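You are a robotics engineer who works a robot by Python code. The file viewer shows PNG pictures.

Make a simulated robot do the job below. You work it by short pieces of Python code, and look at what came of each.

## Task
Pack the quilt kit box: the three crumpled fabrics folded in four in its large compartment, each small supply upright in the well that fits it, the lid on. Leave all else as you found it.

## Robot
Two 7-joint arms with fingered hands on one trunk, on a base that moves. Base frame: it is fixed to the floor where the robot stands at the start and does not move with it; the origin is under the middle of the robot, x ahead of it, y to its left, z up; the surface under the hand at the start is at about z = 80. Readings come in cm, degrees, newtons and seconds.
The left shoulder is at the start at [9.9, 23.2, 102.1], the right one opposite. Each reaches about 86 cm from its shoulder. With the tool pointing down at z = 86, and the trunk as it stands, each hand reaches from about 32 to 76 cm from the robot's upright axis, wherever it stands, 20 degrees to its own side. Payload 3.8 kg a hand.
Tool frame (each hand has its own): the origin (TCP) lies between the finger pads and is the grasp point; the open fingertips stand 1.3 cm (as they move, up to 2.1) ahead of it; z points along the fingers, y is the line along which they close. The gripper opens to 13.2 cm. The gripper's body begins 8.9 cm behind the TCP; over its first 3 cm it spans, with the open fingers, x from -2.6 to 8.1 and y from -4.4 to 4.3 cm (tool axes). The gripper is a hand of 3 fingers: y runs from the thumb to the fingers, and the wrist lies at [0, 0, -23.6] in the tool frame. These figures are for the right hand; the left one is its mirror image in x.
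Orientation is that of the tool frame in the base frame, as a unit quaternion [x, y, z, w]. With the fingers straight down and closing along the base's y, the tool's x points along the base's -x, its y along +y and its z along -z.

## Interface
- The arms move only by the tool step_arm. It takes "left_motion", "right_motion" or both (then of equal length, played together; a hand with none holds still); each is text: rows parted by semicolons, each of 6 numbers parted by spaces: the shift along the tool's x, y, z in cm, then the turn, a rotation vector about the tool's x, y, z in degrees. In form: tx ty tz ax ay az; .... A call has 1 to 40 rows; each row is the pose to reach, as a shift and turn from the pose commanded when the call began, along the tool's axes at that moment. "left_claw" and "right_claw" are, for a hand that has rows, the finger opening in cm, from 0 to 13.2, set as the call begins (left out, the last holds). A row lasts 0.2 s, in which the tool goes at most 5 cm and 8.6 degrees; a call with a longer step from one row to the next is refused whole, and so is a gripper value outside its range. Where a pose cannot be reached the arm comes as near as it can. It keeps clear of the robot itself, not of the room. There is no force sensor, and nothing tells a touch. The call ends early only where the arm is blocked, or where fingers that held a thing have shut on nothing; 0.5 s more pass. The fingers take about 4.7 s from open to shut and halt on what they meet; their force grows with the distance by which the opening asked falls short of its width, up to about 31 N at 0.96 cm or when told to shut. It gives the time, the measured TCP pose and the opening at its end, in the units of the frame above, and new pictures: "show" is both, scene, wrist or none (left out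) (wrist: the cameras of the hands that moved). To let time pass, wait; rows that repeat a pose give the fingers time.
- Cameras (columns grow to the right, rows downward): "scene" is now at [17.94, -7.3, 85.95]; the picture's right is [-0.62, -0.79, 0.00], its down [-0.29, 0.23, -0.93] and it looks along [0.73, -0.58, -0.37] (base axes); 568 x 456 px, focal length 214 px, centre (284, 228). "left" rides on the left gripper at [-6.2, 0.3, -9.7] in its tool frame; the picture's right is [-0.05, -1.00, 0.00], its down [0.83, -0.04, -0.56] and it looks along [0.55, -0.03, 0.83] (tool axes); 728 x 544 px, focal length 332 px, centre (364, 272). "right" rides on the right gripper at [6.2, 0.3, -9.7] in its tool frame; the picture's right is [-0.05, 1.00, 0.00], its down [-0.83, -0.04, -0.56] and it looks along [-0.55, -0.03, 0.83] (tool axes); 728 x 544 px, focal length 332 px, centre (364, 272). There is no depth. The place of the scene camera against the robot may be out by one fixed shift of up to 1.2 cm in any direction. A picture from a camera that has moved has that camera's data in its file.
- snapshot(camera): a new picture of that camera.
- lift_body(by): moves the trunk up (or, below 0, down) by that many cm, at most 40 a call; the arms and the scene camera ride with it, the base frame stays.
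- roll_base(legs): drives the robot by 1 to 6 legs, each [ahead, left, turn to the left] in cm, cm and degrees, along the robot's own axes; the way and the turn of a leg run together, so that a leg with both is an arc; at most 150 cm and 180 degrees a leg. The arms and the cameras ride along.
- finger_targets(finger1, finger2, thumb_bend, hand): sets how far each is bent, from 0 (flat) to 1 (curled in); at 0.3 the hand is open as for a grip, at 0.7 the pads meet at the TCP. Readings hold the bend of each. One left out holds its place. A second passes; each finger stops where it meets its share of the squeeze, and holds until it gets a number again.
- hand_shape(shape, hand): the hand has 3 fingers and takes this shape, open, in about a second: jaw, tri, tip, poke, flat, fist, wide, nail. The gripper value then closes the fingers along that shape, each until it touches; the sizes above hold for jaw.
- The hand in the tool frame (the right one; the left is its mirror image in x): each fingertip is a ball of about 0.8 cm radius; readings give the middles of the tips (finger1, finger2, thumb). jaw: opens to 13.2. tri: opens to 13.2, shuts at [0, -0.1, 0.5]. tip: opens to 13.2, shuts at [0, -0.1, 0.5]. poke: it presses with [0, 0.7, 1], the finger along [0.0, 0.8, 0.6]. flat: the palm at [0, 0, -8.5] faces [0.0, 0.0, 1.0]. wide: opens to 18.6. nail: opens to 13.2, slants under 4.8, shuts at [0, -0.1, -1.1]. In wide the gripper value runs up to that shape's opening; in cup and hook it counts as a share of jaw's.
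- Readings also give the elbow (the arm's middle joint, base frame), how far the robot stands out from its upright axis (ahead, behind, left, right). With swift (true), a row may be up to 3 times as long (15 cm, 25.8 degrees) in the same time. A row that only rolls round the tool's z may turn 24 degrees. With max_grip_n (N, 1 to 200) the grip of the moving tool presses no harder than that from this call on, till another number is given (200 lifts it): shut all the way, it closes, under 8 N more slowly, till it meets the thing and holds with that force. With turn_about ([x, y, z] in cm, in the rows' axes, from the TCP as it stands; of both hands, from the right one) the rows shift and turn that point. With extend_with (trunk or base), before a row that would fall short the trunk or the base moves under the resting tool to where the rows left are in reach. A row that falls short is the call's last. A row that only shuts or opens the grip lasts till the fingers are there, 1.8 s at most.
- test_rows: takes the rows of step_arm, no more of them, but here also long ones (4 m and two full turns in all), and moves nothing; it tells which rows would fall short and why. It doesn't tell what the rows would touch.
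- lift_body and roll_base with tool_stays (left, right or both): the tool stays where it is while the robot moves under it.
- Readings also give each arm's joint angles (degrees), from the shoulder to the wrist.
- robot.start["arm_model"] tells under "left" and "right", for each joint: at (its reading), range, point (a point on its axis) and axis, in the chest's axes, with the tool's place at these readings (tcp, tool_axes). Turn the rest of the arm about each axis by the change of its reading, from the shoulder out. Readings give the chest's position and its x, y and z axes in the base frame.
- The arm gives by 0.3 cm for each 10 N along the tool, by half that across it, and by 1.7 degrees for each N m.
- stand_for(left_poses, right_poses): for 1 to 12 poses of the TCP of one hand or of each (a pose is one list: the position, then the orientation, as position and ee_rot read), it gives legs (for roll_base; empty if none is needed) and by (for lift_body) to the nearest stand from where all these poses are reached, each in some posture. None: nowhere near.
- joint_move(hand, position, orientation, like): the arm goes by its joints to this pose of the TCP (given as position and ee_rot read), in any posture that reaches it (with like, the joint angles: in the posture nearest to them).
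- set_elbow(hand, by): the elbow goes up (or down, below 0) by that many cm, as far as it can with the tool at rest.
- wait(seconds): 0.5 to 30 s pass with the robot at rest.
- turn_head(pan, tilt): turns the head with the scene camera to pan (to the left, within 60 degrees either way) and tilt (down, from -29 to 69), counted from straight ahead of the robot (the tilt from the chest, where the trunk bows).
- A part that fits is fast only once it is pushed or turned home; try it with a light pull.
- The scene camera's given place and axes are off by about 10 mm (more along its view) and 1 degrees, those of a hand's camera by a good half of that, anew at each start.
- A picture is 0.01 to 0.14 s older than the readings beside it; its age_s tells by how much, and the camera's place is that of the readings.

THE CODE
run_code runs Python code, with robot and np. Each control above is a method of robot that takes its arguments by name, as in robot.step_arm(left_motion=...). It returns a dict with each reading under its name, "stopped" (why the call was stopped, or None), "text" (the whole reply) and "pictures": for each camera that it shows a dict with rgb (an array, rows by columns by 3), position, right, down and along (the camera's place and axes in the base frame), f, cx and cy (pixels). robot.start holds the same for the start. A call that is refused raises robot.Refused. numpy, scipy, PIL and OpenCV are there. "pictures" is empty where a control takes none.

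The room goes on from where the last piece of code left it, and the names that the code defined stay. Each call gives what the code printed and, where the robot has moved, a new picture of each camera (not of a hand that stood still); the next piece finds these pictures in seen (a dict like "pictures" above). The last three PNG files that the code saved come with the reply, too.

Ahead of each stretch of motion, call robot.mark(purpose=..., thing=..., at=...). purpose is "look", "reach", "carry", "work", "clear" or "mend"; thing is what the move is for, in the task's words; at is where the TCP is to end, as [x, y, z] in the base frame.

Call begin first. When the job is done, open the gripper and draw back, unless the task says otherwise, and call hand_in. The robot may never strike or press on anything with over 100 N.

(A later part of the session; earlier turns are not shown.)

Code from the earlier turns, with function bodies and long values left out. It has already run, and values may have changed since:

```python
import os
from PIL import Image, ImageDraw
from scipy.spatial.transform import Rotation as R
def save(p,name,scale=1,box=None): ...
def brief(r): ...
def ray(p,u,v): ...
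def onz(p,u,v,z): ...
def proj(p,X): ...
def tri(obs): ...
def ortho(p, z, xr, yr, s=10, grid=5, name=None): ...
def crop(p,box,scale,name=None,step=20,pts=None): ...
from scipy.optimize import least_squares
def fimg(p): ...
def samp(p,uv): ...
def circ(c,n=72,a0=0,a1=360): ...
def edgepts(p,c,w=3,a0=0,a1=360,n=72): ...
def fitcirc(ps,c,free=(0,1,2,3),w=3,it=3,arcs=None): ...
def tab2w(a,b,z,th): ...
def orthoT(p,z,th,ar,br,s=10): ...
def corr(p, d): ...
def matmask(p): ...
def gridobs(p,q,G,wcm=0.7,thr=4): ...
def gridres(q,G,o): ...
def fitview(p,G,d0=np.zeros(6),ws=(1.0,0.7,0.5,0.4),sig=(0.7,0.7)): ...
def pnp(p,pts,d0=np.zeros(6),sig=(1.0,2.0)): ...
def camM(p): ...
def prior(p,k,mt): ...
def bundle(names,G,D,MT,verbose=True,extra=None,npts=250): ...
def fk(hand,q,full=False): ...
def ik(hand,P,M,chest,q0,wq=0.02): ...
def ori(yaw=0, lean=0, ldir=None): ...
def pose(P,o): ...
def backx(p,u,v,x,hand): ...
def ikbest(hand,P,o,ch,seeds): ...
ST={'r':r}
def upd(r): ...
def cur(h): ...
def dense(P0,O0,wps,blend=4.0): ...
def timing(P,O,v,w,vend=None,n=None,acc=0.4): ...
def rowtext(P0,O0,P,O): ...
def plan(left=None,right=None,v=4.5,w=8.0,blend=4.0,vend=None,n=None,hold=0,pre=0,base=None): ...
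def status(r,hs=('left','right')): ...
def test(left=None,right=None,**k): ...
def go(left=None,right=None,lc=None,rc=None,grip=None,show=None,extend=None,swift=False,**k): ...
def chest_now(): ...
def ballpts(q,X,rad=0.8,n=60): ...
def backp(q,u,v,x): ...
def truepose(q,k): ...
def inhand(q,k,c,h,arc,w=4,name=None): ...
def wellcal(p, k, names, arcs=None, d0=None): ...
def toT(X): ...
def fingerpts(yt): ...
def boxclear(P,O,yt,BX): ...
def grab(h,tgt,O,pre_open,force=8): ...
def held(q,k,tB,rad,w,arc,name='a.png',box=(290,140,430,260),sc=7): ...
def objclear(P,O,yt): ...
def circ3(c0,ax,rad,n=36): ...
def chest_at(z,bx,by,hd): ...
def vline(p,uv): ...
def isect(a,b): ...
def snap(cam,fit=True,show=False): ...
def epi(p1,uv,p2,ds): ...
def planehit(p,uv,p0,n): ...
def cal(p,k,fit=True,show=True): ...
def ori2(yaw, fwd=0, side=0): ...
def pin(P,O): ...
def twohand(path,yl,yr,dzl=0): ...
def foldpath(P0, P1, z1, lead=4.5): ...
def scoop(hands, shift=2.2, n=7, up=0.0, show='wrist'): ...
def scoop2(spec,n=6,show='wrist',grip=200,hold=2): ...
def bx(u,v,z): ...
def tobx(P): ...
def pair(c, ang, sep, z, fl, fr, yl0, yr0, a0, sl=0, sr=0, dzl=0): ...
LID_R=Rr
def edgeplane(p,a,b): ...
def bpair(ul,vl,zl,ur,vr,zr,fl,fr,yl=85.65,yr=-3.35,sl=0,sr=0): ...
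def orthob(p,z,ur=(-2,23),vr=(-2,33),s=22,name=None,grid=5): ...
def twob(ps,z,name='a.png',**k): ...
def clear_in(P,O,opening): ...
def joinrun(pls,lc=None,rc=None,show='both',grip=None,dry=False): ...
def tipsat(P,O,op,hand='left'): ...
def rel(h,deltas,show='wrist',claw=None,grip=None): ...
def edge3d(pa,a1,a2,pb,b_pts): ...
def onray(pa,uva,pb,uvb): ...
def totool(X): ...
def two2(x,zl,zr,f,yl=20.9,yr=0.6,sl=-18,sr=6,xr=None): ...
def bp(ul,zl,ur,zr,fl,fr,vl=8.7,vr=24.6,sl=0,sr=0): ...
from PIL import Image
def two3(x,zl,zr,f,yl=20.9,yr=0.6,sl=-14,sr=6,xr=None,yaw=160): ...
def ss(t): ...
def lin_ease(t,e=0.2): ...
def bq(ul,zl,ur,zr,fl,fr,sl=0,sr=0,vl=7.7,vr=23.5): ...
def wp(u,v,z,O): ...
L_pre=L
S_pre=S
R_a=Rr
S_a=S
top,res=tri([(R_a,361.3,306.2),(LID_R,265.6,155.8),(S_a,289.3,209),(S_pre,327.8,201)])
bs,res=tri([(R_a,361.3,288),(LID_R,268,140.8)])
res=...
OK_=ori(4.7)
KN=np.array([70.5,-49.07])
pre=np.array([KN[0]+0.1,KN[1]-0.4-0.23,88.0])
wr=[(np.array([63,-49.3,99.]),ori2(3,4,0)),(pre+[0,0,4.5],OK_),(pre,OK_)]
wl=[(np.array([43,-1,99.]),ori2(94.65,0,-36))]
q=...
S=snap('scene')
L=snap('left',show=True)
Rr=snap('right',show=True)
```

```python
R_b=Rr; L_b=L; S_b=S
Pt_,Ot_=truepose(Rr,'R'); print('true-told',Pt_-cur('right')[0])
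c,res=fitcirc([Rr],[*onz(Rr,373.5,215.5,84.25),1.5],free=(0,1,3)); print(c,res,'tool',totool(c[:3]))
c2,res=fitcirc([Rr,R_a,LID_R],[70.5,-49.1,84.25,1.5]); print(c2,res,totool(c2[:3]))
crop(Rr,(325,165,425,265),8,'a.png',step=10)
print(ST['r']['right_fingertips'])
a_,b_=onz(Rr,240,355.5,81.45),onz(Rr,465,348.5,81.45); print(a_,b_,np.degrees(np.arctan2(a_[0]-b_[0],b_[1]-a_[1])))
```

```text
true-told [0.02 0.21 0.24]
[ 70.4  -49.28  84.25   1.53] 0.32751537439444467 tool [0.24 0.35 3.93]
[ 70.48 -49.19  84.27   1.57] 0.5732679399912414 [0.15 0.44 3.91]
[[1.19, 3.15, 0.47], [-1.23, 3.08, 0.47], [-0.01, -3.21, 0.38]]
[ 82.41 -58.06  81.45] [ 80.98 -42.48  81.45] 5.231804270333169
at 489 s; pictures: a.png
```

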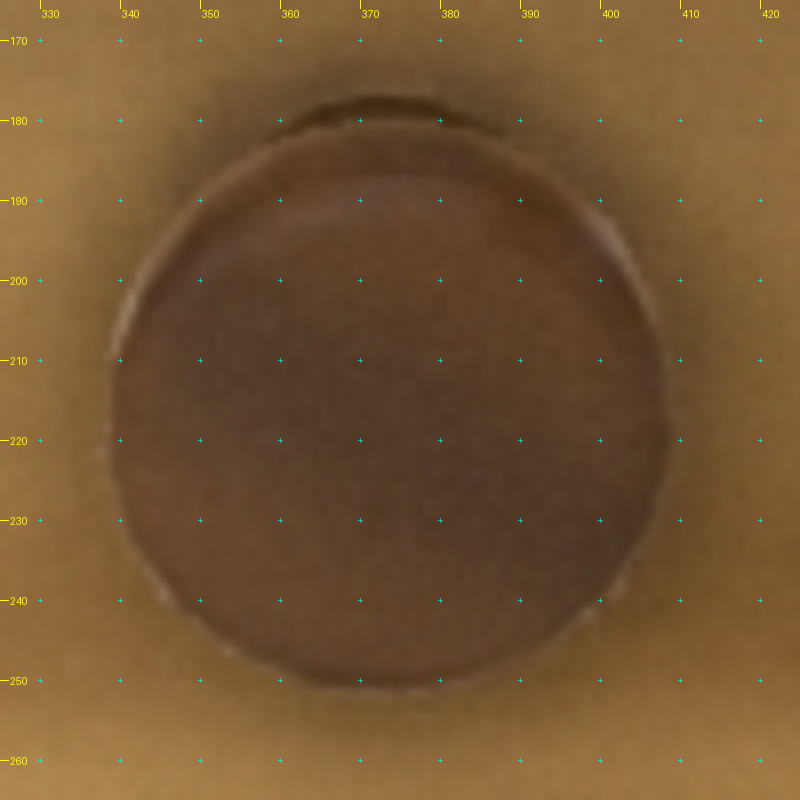

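```python
k=totool(onz(Rr,373.7,219,84.25)); print(k)
P,O=cur('right'); T=P+O.apply([k[0],k[1]-0.23,k[2]+1.3])
robot.mark(purpose='reach',thing='lid',at=T.round(1).tolist())
r=go(right=[(T,O)],v=1.6,vend=0.7,show='none')
r=upd(robot.step_arm(right_motion='0 0 0 0 0 0',right_claw=0,max_grip_n=200,show='none')); status(r,['right']); print(r['right_fingertips'])
S=snap('scene'); Rr=snap('right'); L=snap('left')
```

```text
[0.29 0.36 3.93]
t 490.3 stopped: None base [4.89, -23.43, 0.5] chest [6.43, -23.37, 114.46]
  right [70.3, -49.67, 82.77] [-0.038, 0.999, 0.001, 0.0] open 4.6 q [99.1, 42.8, -95.1, 42.3, 107.6, -73.8, -75.9] elb [42.11, -56.19, 113.89]
    right rows 5 err [-0.03  0.04  0.06] deg 0.0
t 492.8 stopped: None base [4.89, -23.43, 0.5] chest [6.45, -23.39, 114.46]
  right [70.32, -49.68, 82.77] [-0.039, 0.999, 0.004, 0.0] open 1.52 q [98.9, 42.9, -94.9, 42.2, 107.9, -73.8, -76.2] elb [42.11, -56.3, 113.79]
[[1.22, 1.46, 0.51], [-1.21, 1.42, 0.45], [-0.03, -1.46, 0.3]]
cal R dev [0. 0. 0. 0. 0. 0.] n 0 res None REJECTED
at 493 s; pictures: scene, right
```

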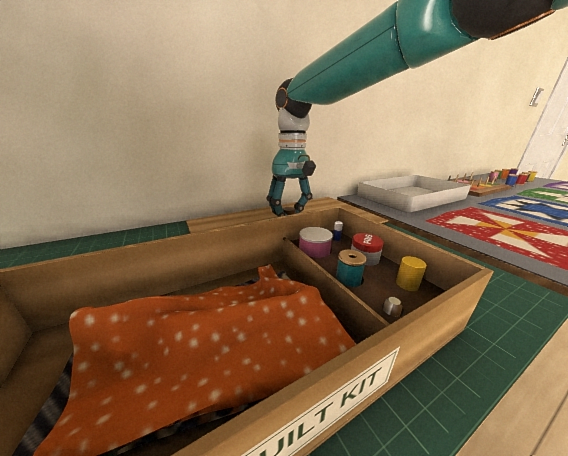

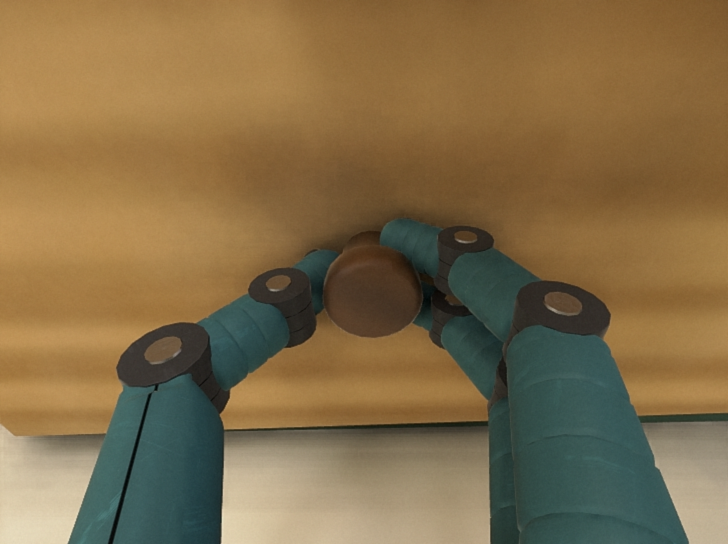

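```python
R_g=Rr; Pg,Og=cur('right')
robot.mark(purpose='carry',thing='lid',at=[70,-49.6,94.5])
r=go(right=[(Pg+[0,0,2],Og),(Pg+[-0.2,0,11.7],Og)],v=1.6,show='none')
S=snap('scene'); Rr=snap('right'); L=snap('left'); print(r['right_fingertips'])
crop(S,(150,100,420,260),5,'a.png')
```

```text
t 495.6 stopped: None base [4.89, -23.43, 0.5] chest [6.45, -23.39, 114.48]
  right [70.05, -49.56, 94.48] [-0.038, 0.999, 0.001, 0.0] open 1.48 q [109.4, 48.7, -94.0, 48.1, 109.0, -83.9, -73.5] elb [41.3, -57.6, 120.41]
    right rows 9 err [-0.07  0.12  0.01] deg 0.36
cal R dev [0. 0. 0. 0. 0. 0.] n 0 res None REJECTED
[[1.22, 1.46, 0.51], [-1.19, 1.4, 0.5], [0.08, -1.28, 0.23]]
at 496 s; pictures: scene, right, a.png
```

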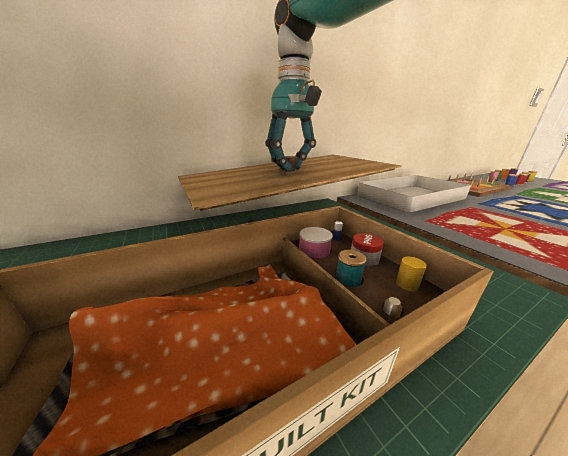

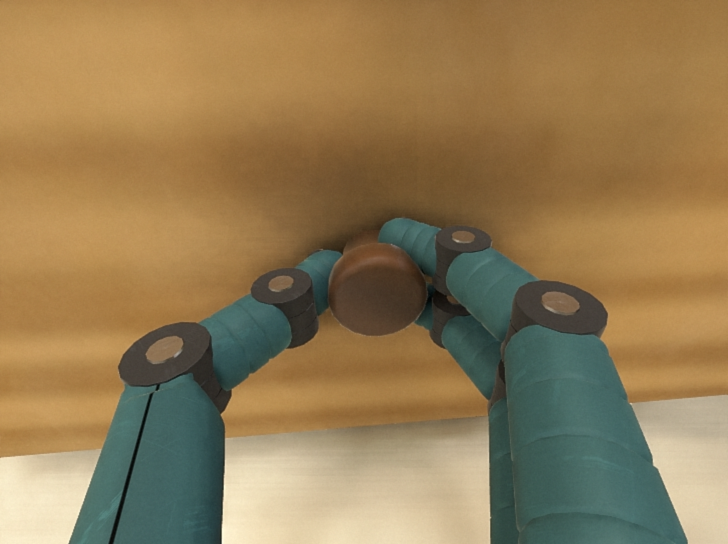

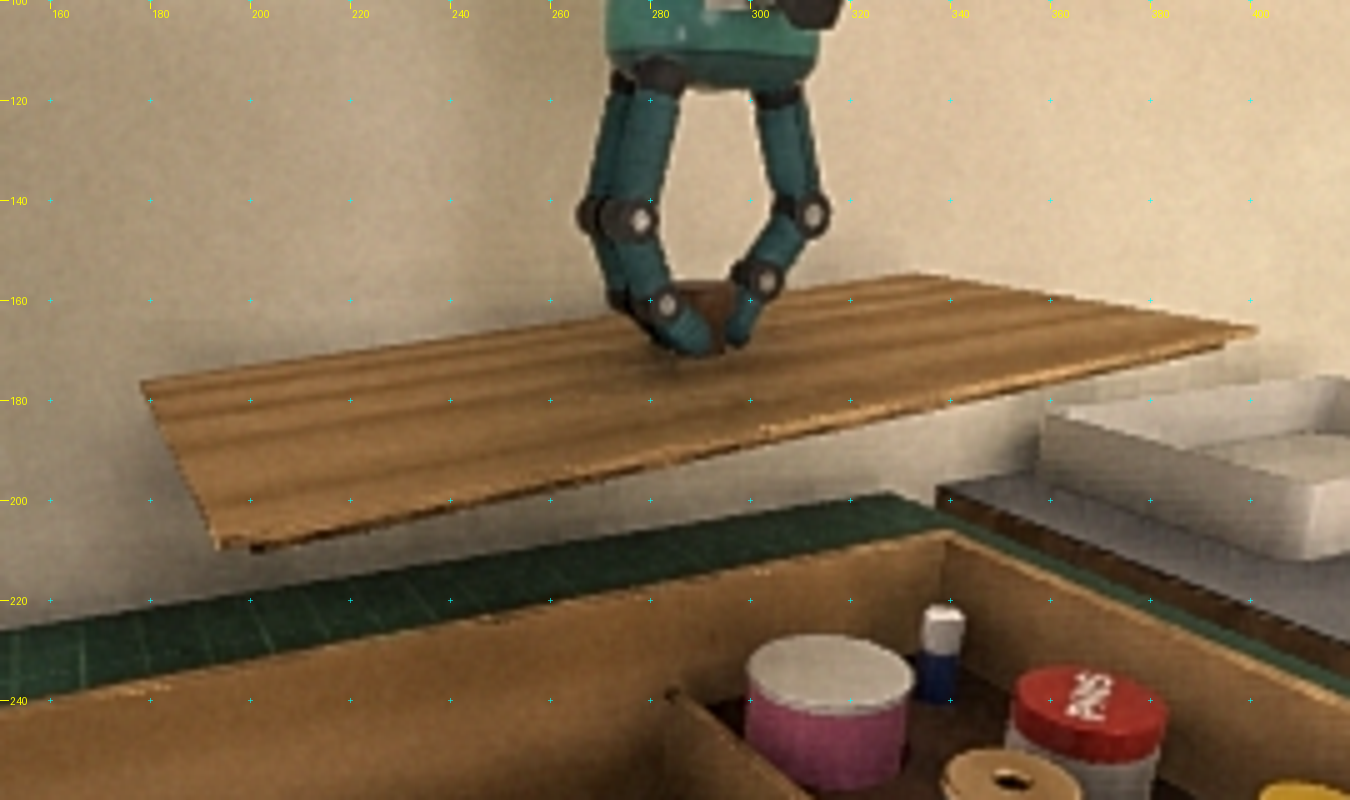

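```python
LW,LL=22.7,43.4
def lidpts(x):
    O=R.from_euler('zyx',x[3:6],degrees=True); c=np.array(x[:3])
    return {k:c+O.apply([a*LW/2,b*LL/2,0]) for k,(a,b) in dict(NL=(-1,1),FL=(1,1),NR=(-1,-1),FR=(1,-1)).items()},c,O
def lidfit(obs,edges=(),x0=None,prior=None):
    def res(x):
        P,c,O=lidpts(x); out=[]
        for p,k,uv in obs: out+=list(proj(p,P[k])-uv)
        for p,k1,k2,uv in edges:
            o=np.array(p['position']); n=np.cross(P[k1]-o,P[k2]-o); n/=np.linalg.norm(n); out.append(ray(p,*uv)[1]@n*p['f'])
        if prior is not None: out+=list((c-prior)/0.3)
        return np.array(out)
    s=least_squares(res,x0); print('res',s.fun.round(1).tolist()); P,c,O=lidpts(s.x); print('centre',c.round(2),'yaw,pitch,roll',s.x[3:].round(2),{k:v.round(1).tolist() for k,v in P.items()}); return s.x
Pt_,Ot_=truepose(Rr,'R'); c0=Pt_+Ot_.apply([0.05,0.23,1.6]); print(c0)
crop(L,(400,200,660,420),4,'b.png')
x=lidfit([(S,'FL',(178,176)),(S,'NL',(193.3,207.3)),(S,'NR',(401.3,165.3)),(S,'FR',(334,154.5))],[(Rr,'FL','FR',(0,457.5)),(Rr,'FL','FR',(230,437.5)),(Rr,'FL','FR',(480,416)),(Rr,'FL','FR',(727,394.5))],[*c0,4.9,0,0],c0)
```

```text
[ 70.01 -49.14  93.15]
res [-0.6, 0.9, 0.4, 0.2, 1.7, -0.2, -1.0, 0.4, -0.2, 0.0, 0.2, 0.5, 0.9, 0.5, -0.2]
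centre [ 70.27 -48.99  93.1 ] yaw,pitch,roll [ 5.12 -0.07 -3.94] {'NL': [57.0, -28.4, 91.7], 'FL': [79.6, -26.4, 91.6], 'NR': [60.9, -71.6, 94.6], 'FR': [83.5, -69.5, 94.5]}
at 496 s; pictures: b.png
```

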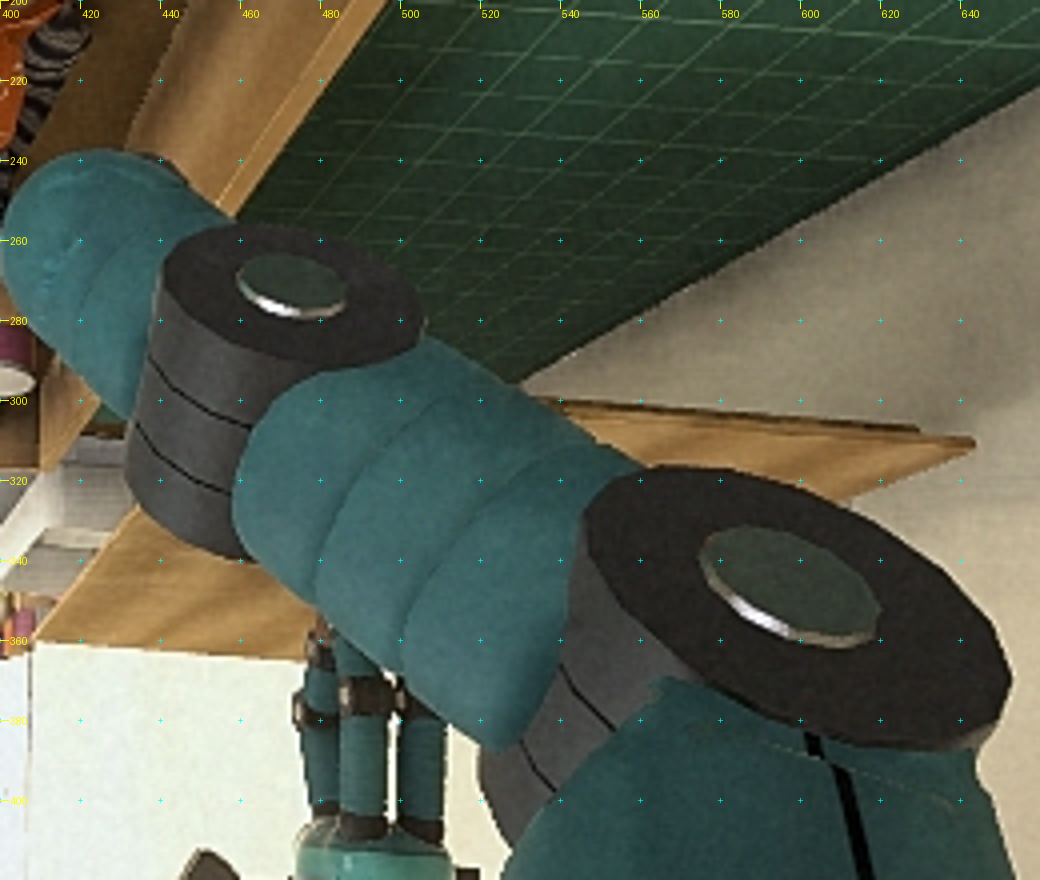

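```python
def faredge(p,cols=(20,60,240,300,360,420,470,660,700)):
    g=p['rgb'].astype(float); b=g[...,2]/(g[...,0]+1); out=[]
    for c in cols:
        s=b[340:520,c-2:c+3].mean(1); lo,hi=np.median(s[:15]),np.median(s[-15:]); i=np.argmax(s>(lo+hi)/2)
        out.append((c+0.5,340+i-0.5+((lo+hi)/2-s[i-1])/(s[i]-s[i-1])))
    return np.array(out)
import time
e0=faredge(Rr); time.sleep(2.0); R2=snap('right'); e1=faredge(R2); print(np.c_[e0,e1[:,1]].round(1))
```

```text
cal R dev [0. 0. 0. 0. 0. 0.] n 0 res None REJECTED
[[ 20.5 455.8 455.8]
 [ 60.5 452.5 452.4]
 [240.5 340.1 340.1]
 [300.5 336.5 334.8]
 [360.5 427.2 427.2]
 [420.5 422.1 422.2]
 [470.5 340.  340. ]
 [660.5 475.5 475.7]
 [700.5 396.6 396.6]]
at 496 s; pictures: none, as the robot has not moved
```

```python
crop(L_b,(185,140,235,190),10,'a.png',step=10); crop(L_b,(475,160,525,210),10,'b.png',step=10)
a=Image.open('a.png'); b=Image.open('b.png'); crop(S,(465,250,505,290),12,'c.png',step=10); c=Image.open('c.png'); crop(S,(320,190,360,230),12,'c.png',step=10); d=Image.open('c.png'); crop(R_a,(280,205,330,255),10,'c.png',step=10); e=Image.open('c.png')
im=Image.new('RGB',(1500,1000)); 
for i,q_ in enumerate((a,b,e,c,d)): im.paste(q_,((i%3)*500,(i//3)*500))
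im.save('a.png')
import os
os.remove('b.png'); os.remove('c.png')
```

```text
Traceback (most recent call last):
  File "code258", line 5, in <module>
    for i,q_ in enumerate((a,b,e,c,d)): im.paste(q_,((i%3)*500,(i//3)*500))
                                        ~~~~~~~~^^^^^^^^^^^^^^^^^^^^^^^^^^^
OSError: broken data stream when reading image file
at 496 s; pictures: a.png, b.png, c.png
```

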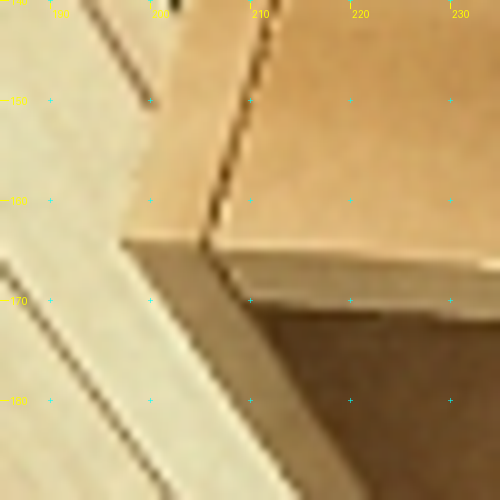

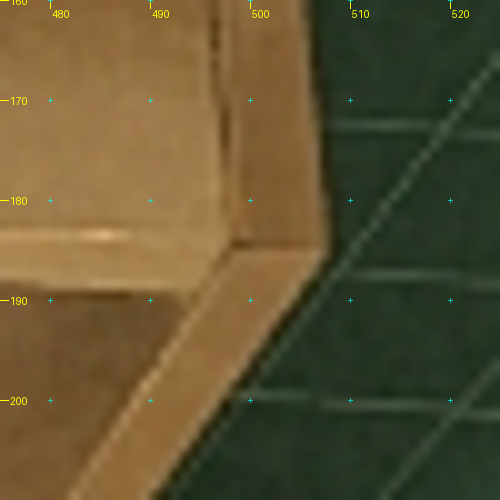

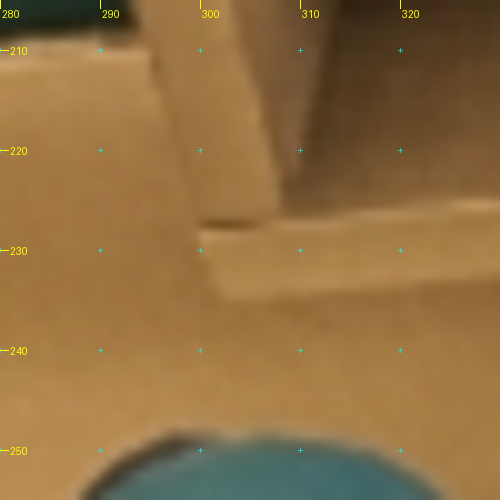

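```python
crop(S,(465,250,505,290),14,'b.png',step=10); crop(S,(320,190,360,230),14,'c.png',step=10)
NLb=onz(L_b,197,164,88.7); FLb=onz(L_b,508,185.3,88.7); FRb=onz(R_a,302.2,235,88.7); print(NLb,FLb,FRb,onz(S,492.5,270,88.7),onz(S,340,206,88.7))
print(np.linalg.norm(NLb-FLb),np.linalg.norm(FLb-FRb),(NLb+FRb)/2,np.degrees(np.arctan2(*(FLb-NLb)[1::-1])),np.degrees(np.arctan2(*(FLb-FRb)[1::-1]))-90)
```

```text
[ 31.64 -11.84  88.7 ] [ 54.06 -10.02  88.7 ] [ 57.54 -52.84  88.7 ] [ 35.36 -54.88  88.7 ] [ 57.45 -52.98  88.7 ]
22.493447408921416 42.96202849215334 [ 44.59 -32.34  88.7 ] 4.655783332829256 4.638661513772249
at 496 s; pictures: b.png, c.png
```

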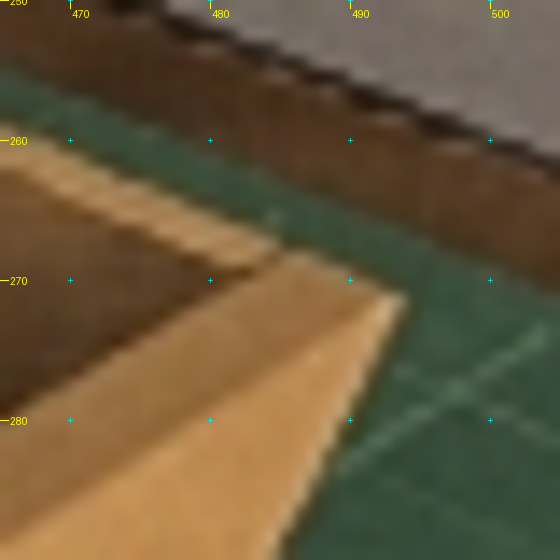

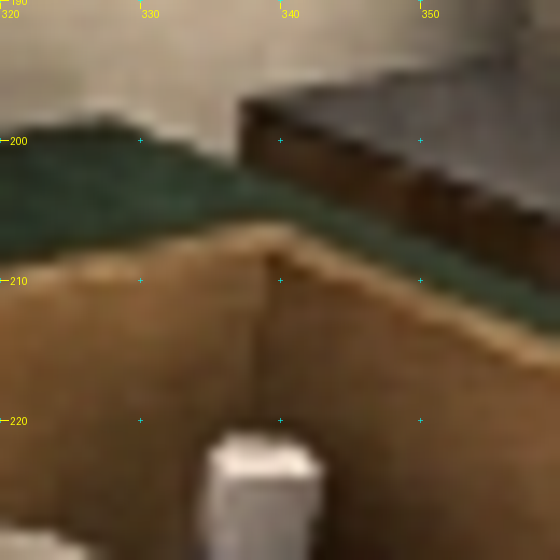

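```python
BC=np.array([44.59,-32.36,88.7]); RT=R.from_euler('z',4.65,degrees=True)
P,O=cur('right'); Pl,cl,Ol=lidpts(x)
c_tool=O.inv().apply(cl-P-[0.05,0.25,0.22]); O_tool=O.inv()*Ol; print(c_tool)
def lidpose(c,Rl=RT,off=(0.05,0.25,0.22)):
    On=Rl*O_tool.inv(); return np.array(c,float)-off-On.apply(c_tool),On
wr=[lidpose((64,-46,93.6)),lidpose((47,-33.8,93.2)),lidpose(BC+[0,0,2.5])]
test(right=wr,v=2.4,vend=0.7,w=2.5,blend=3)
robot.mark(purpose='carry',thing='lid',at=wr[-1][0].round(1).tolist())
r=go(right=wr,v=2.4,vend=0.7,w=2.5,blend=3,show='none')
S=snap('scene',show=True); Rr=snap('right'); L=snap('left',show=True); print(r['right_fingertips']); save(L,'l.png')
```

```text
[-0.2  0.3  1.6]
15 rows: every row is in reach
right fingertips at the last pose, as now bent (base frame): [[43.0, -31.8, 92.1], [45.4, -31.7, 92.1], [44.4, -34.5, 92.2]]
t 499.0 stopped: None base [4.89, -23.43, 0.5] chest [6.44, -23.38, 114.47]
  right [44.25, -33.14, 92.59] [-0.037, 0.999, 0.035, 0.001] open 1.44 q [117.7, 60.8, -96.3, 122.1, 100.3, -66.6, -11.6] elb [37.79, -62.38, 125.6]
    right rows 15 err [-0.11 -0.11  0.04] deg 0.36
cal S dev [ 0.01 -0.03 -0.01 -0.22 -0.02 -0.06] n 110 res 0.06 
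cal L dev [-0.2   0.18  0.3   0.1   0.29  0.37] n 923 res 0.16 
[[1.16, 1.33, 0.52], [-1.19, 1.4, 0.5], [-0.03, -1.29, 0.33]]
at 499 s; pictures: scene, right, l.png
```

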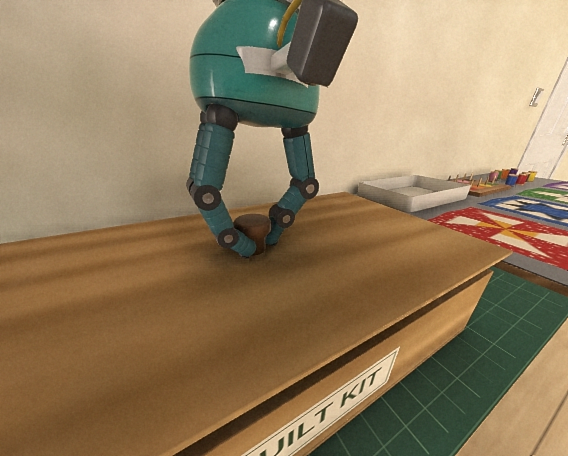

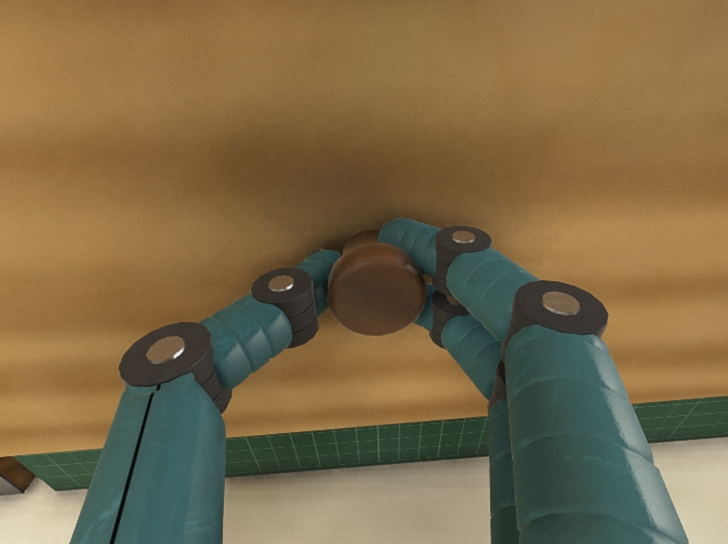

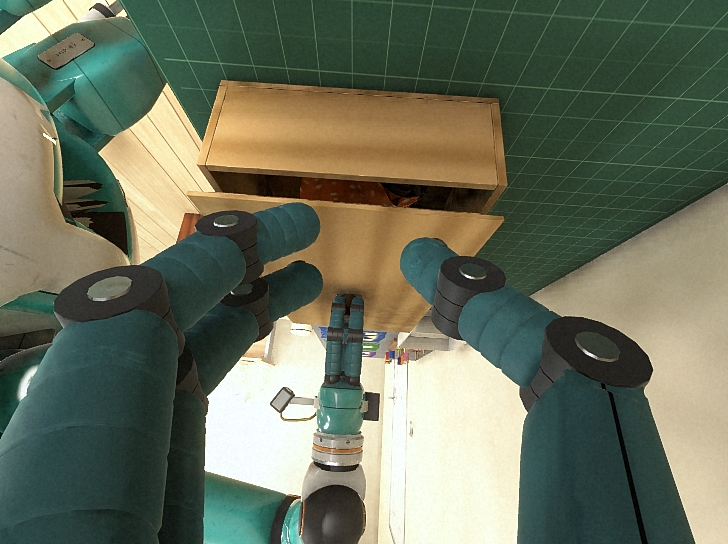

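```python
def sheet(items,name='a.png',n=3,sz=480):
    im=Image.new('RGB',(n*sz,((len(items)+n-1)//n)*sz))
    for i,(p,(u,v),h) in enumerate(items):
        u0,v0=int(u-h),int(v-h); sc=sz/(2*h)
        t=Image.fromarray(p['rgb']).crop((u0,v0,u0+2*h,v0+2*h)).resize((sz,sz),Image.BICUBIC); d=ImageDraw.Draw(t)
        for a in range((u0//5+1)*5,u0+2*h,5):
            d.text(((a-u0)*sc+2,2),str(a),fill=(255,255,0))
            for b in range((v0//5+1)*5,v0+2*h,5): d.ellipse([(a-u0)*sc-1,(b-v0)*sc-1,(a-u0)*sc+1,(b-v0)*sc+1],fill=(0,255,255))
        for b in range((v0//5+1)*5,v0+2*h,5): d.text((2,(b-v0)*sc+2),str(b),fill=(255,255,0))
        im.paste(t,((i%n)*sz,(i//n)*sz))
    im.save(name)
sheet([(L,(192,192),16),(L,(498,215),16),(L,(410,330),16),(S,(503,258),16),(S,(345,195),16),(S,(172,445),16)])
```

```text
at 499 s; pictures: a.png
```

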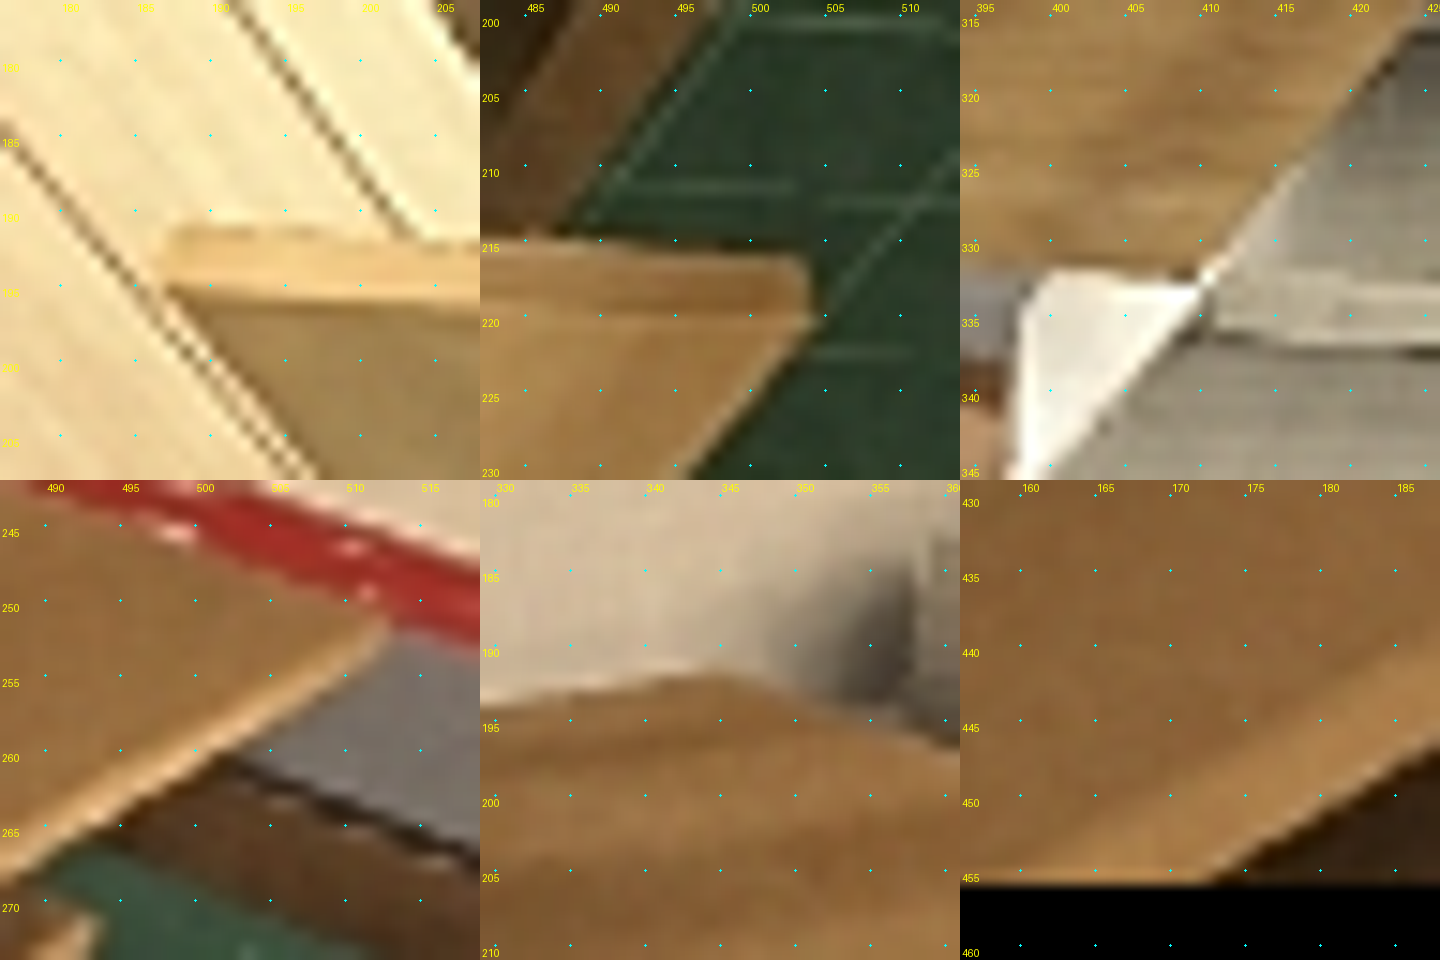

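```python
BW,BL=22.5,43.0
BOXP={k:BC+RT.apply([a*BW/2,b*BL/2,0]) for k,(a,b) in dict(NL=(-1,1),FL=(1,1),NR=(-1,-1),FR=(1,-1)).items()}
boxobs={('L','NL'):(197,164),('L','FL'):(508,185.3),('S','NR'):(494.2,271),('S','FR'):(340.3,205.7)}
CAM={'L':L,'S':S}
dres={k:proj(CAM[k[0]],BOXP[k[1]])-np.array(v) for k,v in boxobs.items()}; print(dres)
def lidfit2(obs,edges=(),x0=None,dims=None):
    def pts(x):
        O=R.from_euler('zyx',x[3:6],degrees=True); w,l=dims if dims else x[6:8]
        return {k:x[:3]+O.apply([a*w/2,b*l/2,0]) for k,(a,b) in dict(NL=(-1,1),FL=(1,1),NR=(-1,-1),FR=(1,-1)).items()}
    def res(x):
        P=pts(x); out=[]
        for cam,k,uv in obs: out+=list(proj(CAM[cam],P[k])-np.array(uv)-dres.get((cam,k),0))
        for cam,k1,k2,uv in edges:
            p=CAM[cam]; o=np.array(p['position']); n=np.cross(P[k1]-o,P[k2]-o); n/=np.linalg.norm(n); out.append(0.5*ray(p,*uv)[1]@n*p['f'])
        return np.array(out)
    s=least_squares(res,np.array(x0 if dims else list(x0)+[22.5,43.0])); P=pts(s.x)
    print('res',s.fun.round(1).tolist()); print('x',s.x.round(2)); print({k:RT.inv().apply(P[k]-BOXP[k]).round(2).tolist() for k in P}); return s.x
ob=[('L','NL',(186.5,195)),('L','FL',(504.3,220.3)),('L','FR',(410.3,332.8)),('S','NR',(513.3,250.7)),('S','FR',(345,191.5))]
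ed=[('S','NL','NR',(174.5,448))]
x1=lidfit2(ob,ed,[44.6,-32.4,91.2,4.65,0,0]); x2=lidfit2(ob,ed,[44.6,-32.4,91.2,4.65,0,0],dims=(22.5,43.0))
```

```text
{('L', 'NL'): array([-0.63,  0.35]), ('L', 'FL'): array([-0.4 ,  0.41]), ('S', 'NR'): array([-0.04,  0.75]), ('S', 'FR'): array([-1.02,  0.41])}
res [0.0, 0.1, 0.1, -0.0, -0.3, -0.1, -0.1, -0.1, 0.0, -0.2, -0.3]
x [ 44.21 -32.64  91.32   4.36  -0.5   -0.16  22.49  42.76]
{'NL': [-0.28, -0.31, 2.45], 'FL': [-0.3, -0.43, 2.64], 'NR': [-0.5, -0.07, 2.6], 'FR': [-0.51, -0.18, 2.79]}
res [-0.1, 0.1, 0.2, -0.0, -0.1, -0.2, -0.3, -0.2, 0.6, -0.1, -0.4]
x [ 44.25 -32.75  91.29   4.46  -0.57  -0.06]
{'NL': [-0.3, -0.33, 2.44], 'FL': [-0.3, -0.4, 2.66], 'NR': [-0.44, -0.32, 2.52], 'FR': [-0.44, -0.4, 2.74]}
at 499 s; pictures: none, as the robot has not moved
```

```python
def corr_pose(xl,ztop):
    P,O=cur('right'); Ol=R.from_euler('zyx',xl[3:6],degrees=True); D=RT*Ol.inv(); c=np.array(xl[:3]); ct=np.array([BC[0],BC[1],ztop])
    return ct+D.apply(P-c),D*O
xm=(x1[:6]+x2[:6])/2
T,OT=corr_pose(xm,90.1); print(T,cur('right')[0])
robot.mark(purpose='carry',thing='lid',at=T.round(1).tolist())
r=go(right=[(T,OT)],v=0.5,show='none')
S=snap('scene',show=True); Rr=snap('right'); L=snap('left',show=True); print(r['right_fingertips'])
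CAM={'L':L,'S':S}
pr={k:BOXP[k]+[0,0,1.4] for k in BOXP}
sheet([(L,proj(L,pr['NL'])-[0,6],16),(L,proj(L,pr['FL'])-[0,6],16),(L,proj(L,pr['FR']),16),(S,proj(S,pr['NR'])+[-5,5],16),(S,proj(S,pr['FR']),16),(S,(200,440),16)])
```

```text
[ 44.62 -32.81  91.38] [ 44.25 -33.14  92.59]
t 500.5 stopped: None base [4.89, -23.43, 0.5] chest [6.44, -23.39, 114.47]
  right [44.67, -32.84, 91.35] [-0.037, 0.999, 0.037, -0.003] open 1.48 q [116.1, 59.6, -96.7, 120.6, 99.4, -65.8, -12.2] elb [38.31, -62.01, 124.7]
    right rows 5 err [ 0.05 -0.03 -0.03] deg 0.25
cal S dev [ 0.01 -0.02 -0.01 -0.23 -0.01 -0.06] n 115 res 0.08 
cal L dev [-0.19  0.19  0.32  0.11  0.3   0.38] n 910 res 0.16 
[[1.16, 1.33, 0.52], [-1.19, 1.4, 0.5], [-0.03, -1.29, 0.33]]
at 500 s; pictures: scene, right, a.png
```

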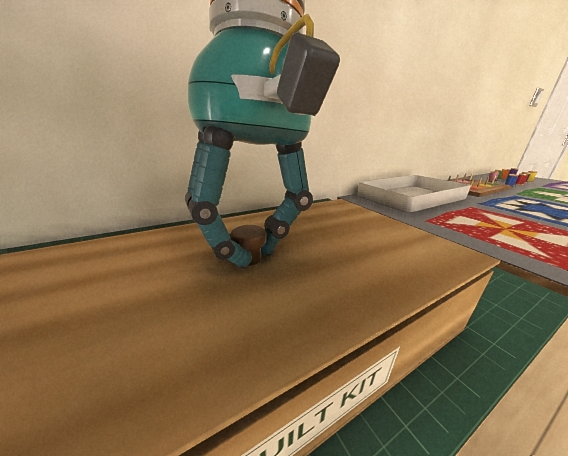

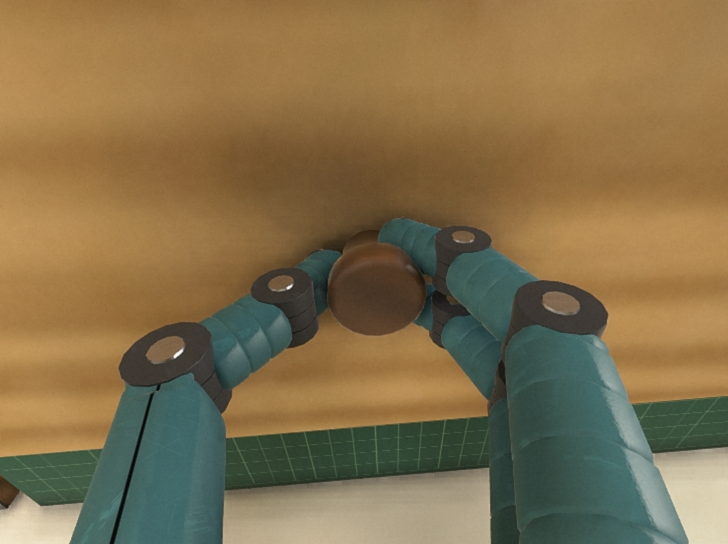

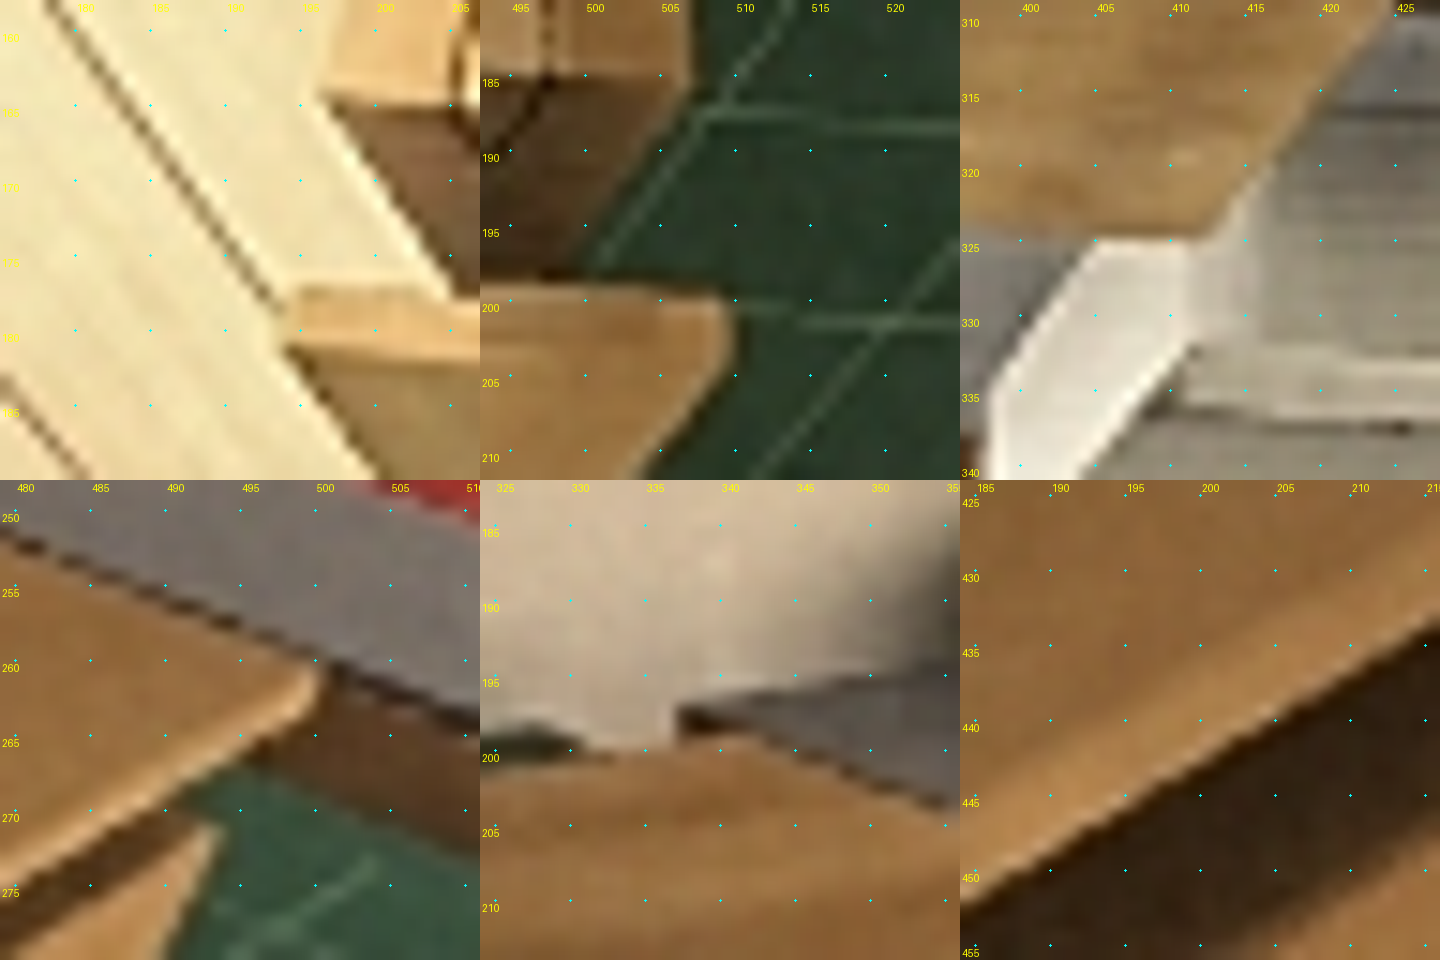

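```python
boxobs={('L','NL'):(196.3,164.3),('L','FL'):(507.3,185.5),('S','NR'):(494.2,271),('S','FR'):(340.3,205.7)}
dres={k:proj(CAM[k[0]],BOXP[k[1]])-np.array(v) for k,v in boxobs.items()}
ob=[('L','NL',(193.7,180.9)),('L','FL',(510.2,203.8)),('L','FR',(412.7,325.1)),('S','NR',(501,260.6)),('S','FR',(341.3,198.7))]
ed=[('S','NL','NR',(200,436.7))]
x1=lidfit2(ob,ed,[44.6,-32.4,90.1,4.65,0,0]); x2=lidfit2(ob,ed,[44.6,-32.4,90.1,4.65,0,0],dims=(22.5,43.0))
```

```text
res [0.0, 0.1, 0.1, -0.0, -0.3, 0.1, -0.1, -0.1, 0.0, -0.0, -0.4]
x [ 44.61 -32.33  90.09   4.29   0.02   0.05  22.51  42.76]
{'NL': [0.15, -0.03, 1.41], 'FL': [0.17, -0.17, 1.41], 'NR': [-0.12, 0.22, 1.38], 'FR': [-0.1, 0.08, 1.37]}
res [-0.1, 0.0, 0.2, -0.0, -0.2, -0.0, -0.3, -0.2, 0.6, 0.1, -0.3]
x [ 44.64 -32.42  90.06   4.38  -0.05   0.17]
{'NL': [0.15, -0.01, 1.41], 'FL': [0.15, -0.12, 1.44], 'NR': [-0.06, -0.01, 1.29], 'FR': [-0.06, -0.12, 1.31]}
at 500 s; pictures: none, as the robot has not moved
```

```python
xm=(x1[:6]+x2[:6])/2
T1,OT=corr_pose(xm,89.8); T2,_=corr_pose(xm,88.8)
robot.mark(purpose='work',thing='lid: set it on and press it home',at=T2.round(1).tolist())
p1=plan(right=[(T1,OT)],v=0.3,n=2); p2=plan(right=[(T2,OT)],v=0.35,base={'right':(T1,OT)})
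r=joinrun([p1,p2],show='none')
S=snap('scene',show=True); Rr=snap('right'); L=snap('left',show=True); print(r['right_fingertips'])
CAM={'L':L,'S':S}
pr={k:BOXP[k]+[0,0,0.35] for k in BOXP}
sheet([(L,proj(L,pr['NL'])-[0,3],16),(L,proj(L,pr['FL'])-[0,3],16),(L,proj(L,pr['FR']),16),(S,proj(S,pr['NR'])+[-5,5],16),(S,proj(S,pr['FR']),16),(S,(220,440),16)])
```

```text
t 502.2 stopped: None base [4.89, -23.43, 0.5] chest [6.39, -23.41, 114.49]
  right [44.66, -32.78, 90.41] [-0.041, 0.998, 0.037, -0.002] open 1.44 q [115.0, 59.0, -97.1, 120.4, 97.8, -65.1, -12.1] elb [38.5, -61.89, 124.19]
    right rows 8 err [0.02 0.04 0.34]
cal S dev [ 0.02 -0.02 -0.02 -0.22 -0.01 -0.06] n 110 res 0.03 
cal L dev [-0.19  0.19  0.33  0.11  0.32  0.38] n 918 res 0.16 
[[1.23, 1.41, 0.44], [-1.17, 1.27, 0.44], [0.03, -1.36, 0.3]]
at 502 s; pictures: scene, right, a.png
```

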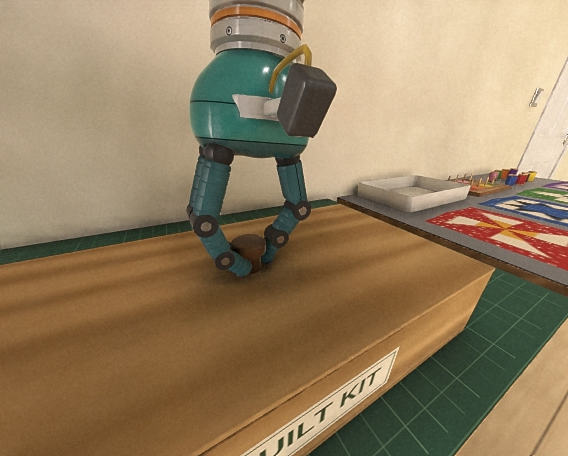

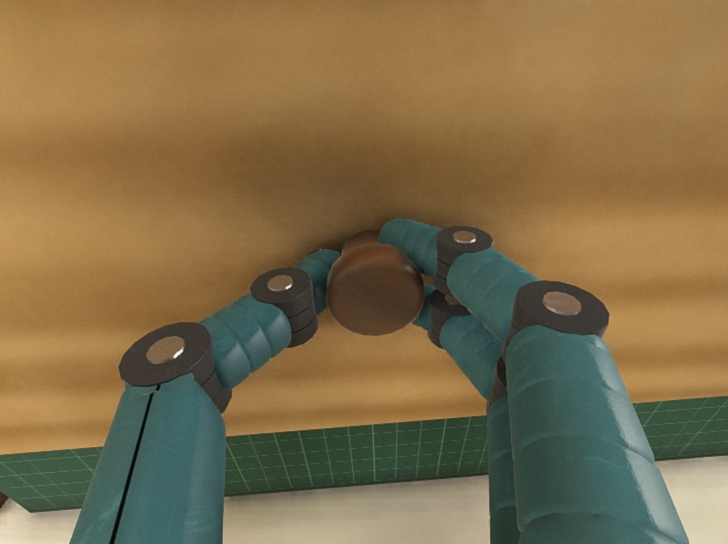

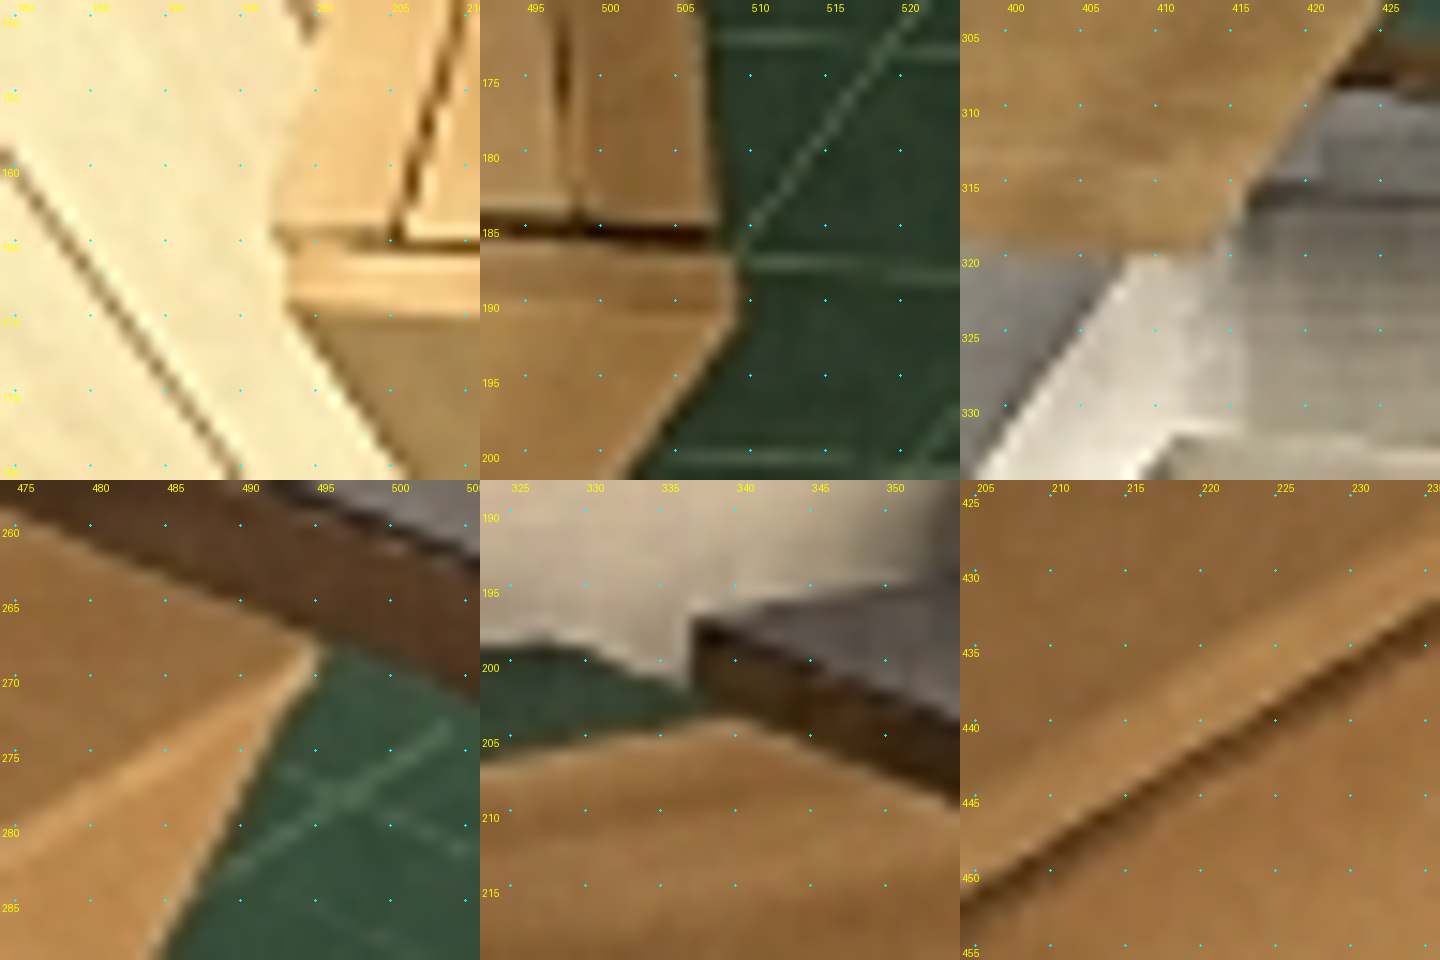

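```python
dres={k:proj(CAM[k[0]],BOXP[k[1]])-np.array(v) for k,v in {('L','NL'):(197,164.2),('L','FL'):(508,184.6),('S','NR'):(494.2,271),('S','FR'):(340.3,205.7)}.items()}
ob=[('L','NL',(198,169.3)),('L','FL',(509.4,191)),('L','FR',(413.7,320.2)),('S','NR',(496,267.8)),('S','FR',(340,203.5))]
ed=[('S','NL','NR',(220,437))]
x1=lidfit2(ob,ed,[44.6,-32.4,89.1,4.65,0,0]); x2=lidfit2(ob,ed,[44.6,-32.4,89.1,4.65,0,0],dims=(22.5,43.0))
save(L,'l.png',2,(150,50,560,350))
```

```text
res [0.0, 0.3, 0.2, -0.2, -0.4, 0.2, -0.2, 0.0, 0.1, -0.2, -0.5]
x [ 44.66 -32.36  89.12   4.45  -0.04  -0.11  22.55  42.71]
{'NL': [0.12, -0.11, 0.37], 'FL': [0.16, -0.19, 0.39], 'NR': [-0.03, 0.18, 0.46], 'FR': [0.01, 0.11, 0.47]}
res [-0.2, 0.1, 0.2, -0.1, -0.5, 0.1, -0.5, -0.2, 0.9, -0.1, -0.3]
x [ 44.68 -32.44  89.1    4.54  -0.12   0.06]
{'NL': [0.13, -0.07, 0.39], 'FL': [0.13, -0.11, 0.44], 'NR': [0.04, -0.07, 0.35], 'FR': [0.04, -0.11, 0.41]}
at 502 s; pictures: l.png
```

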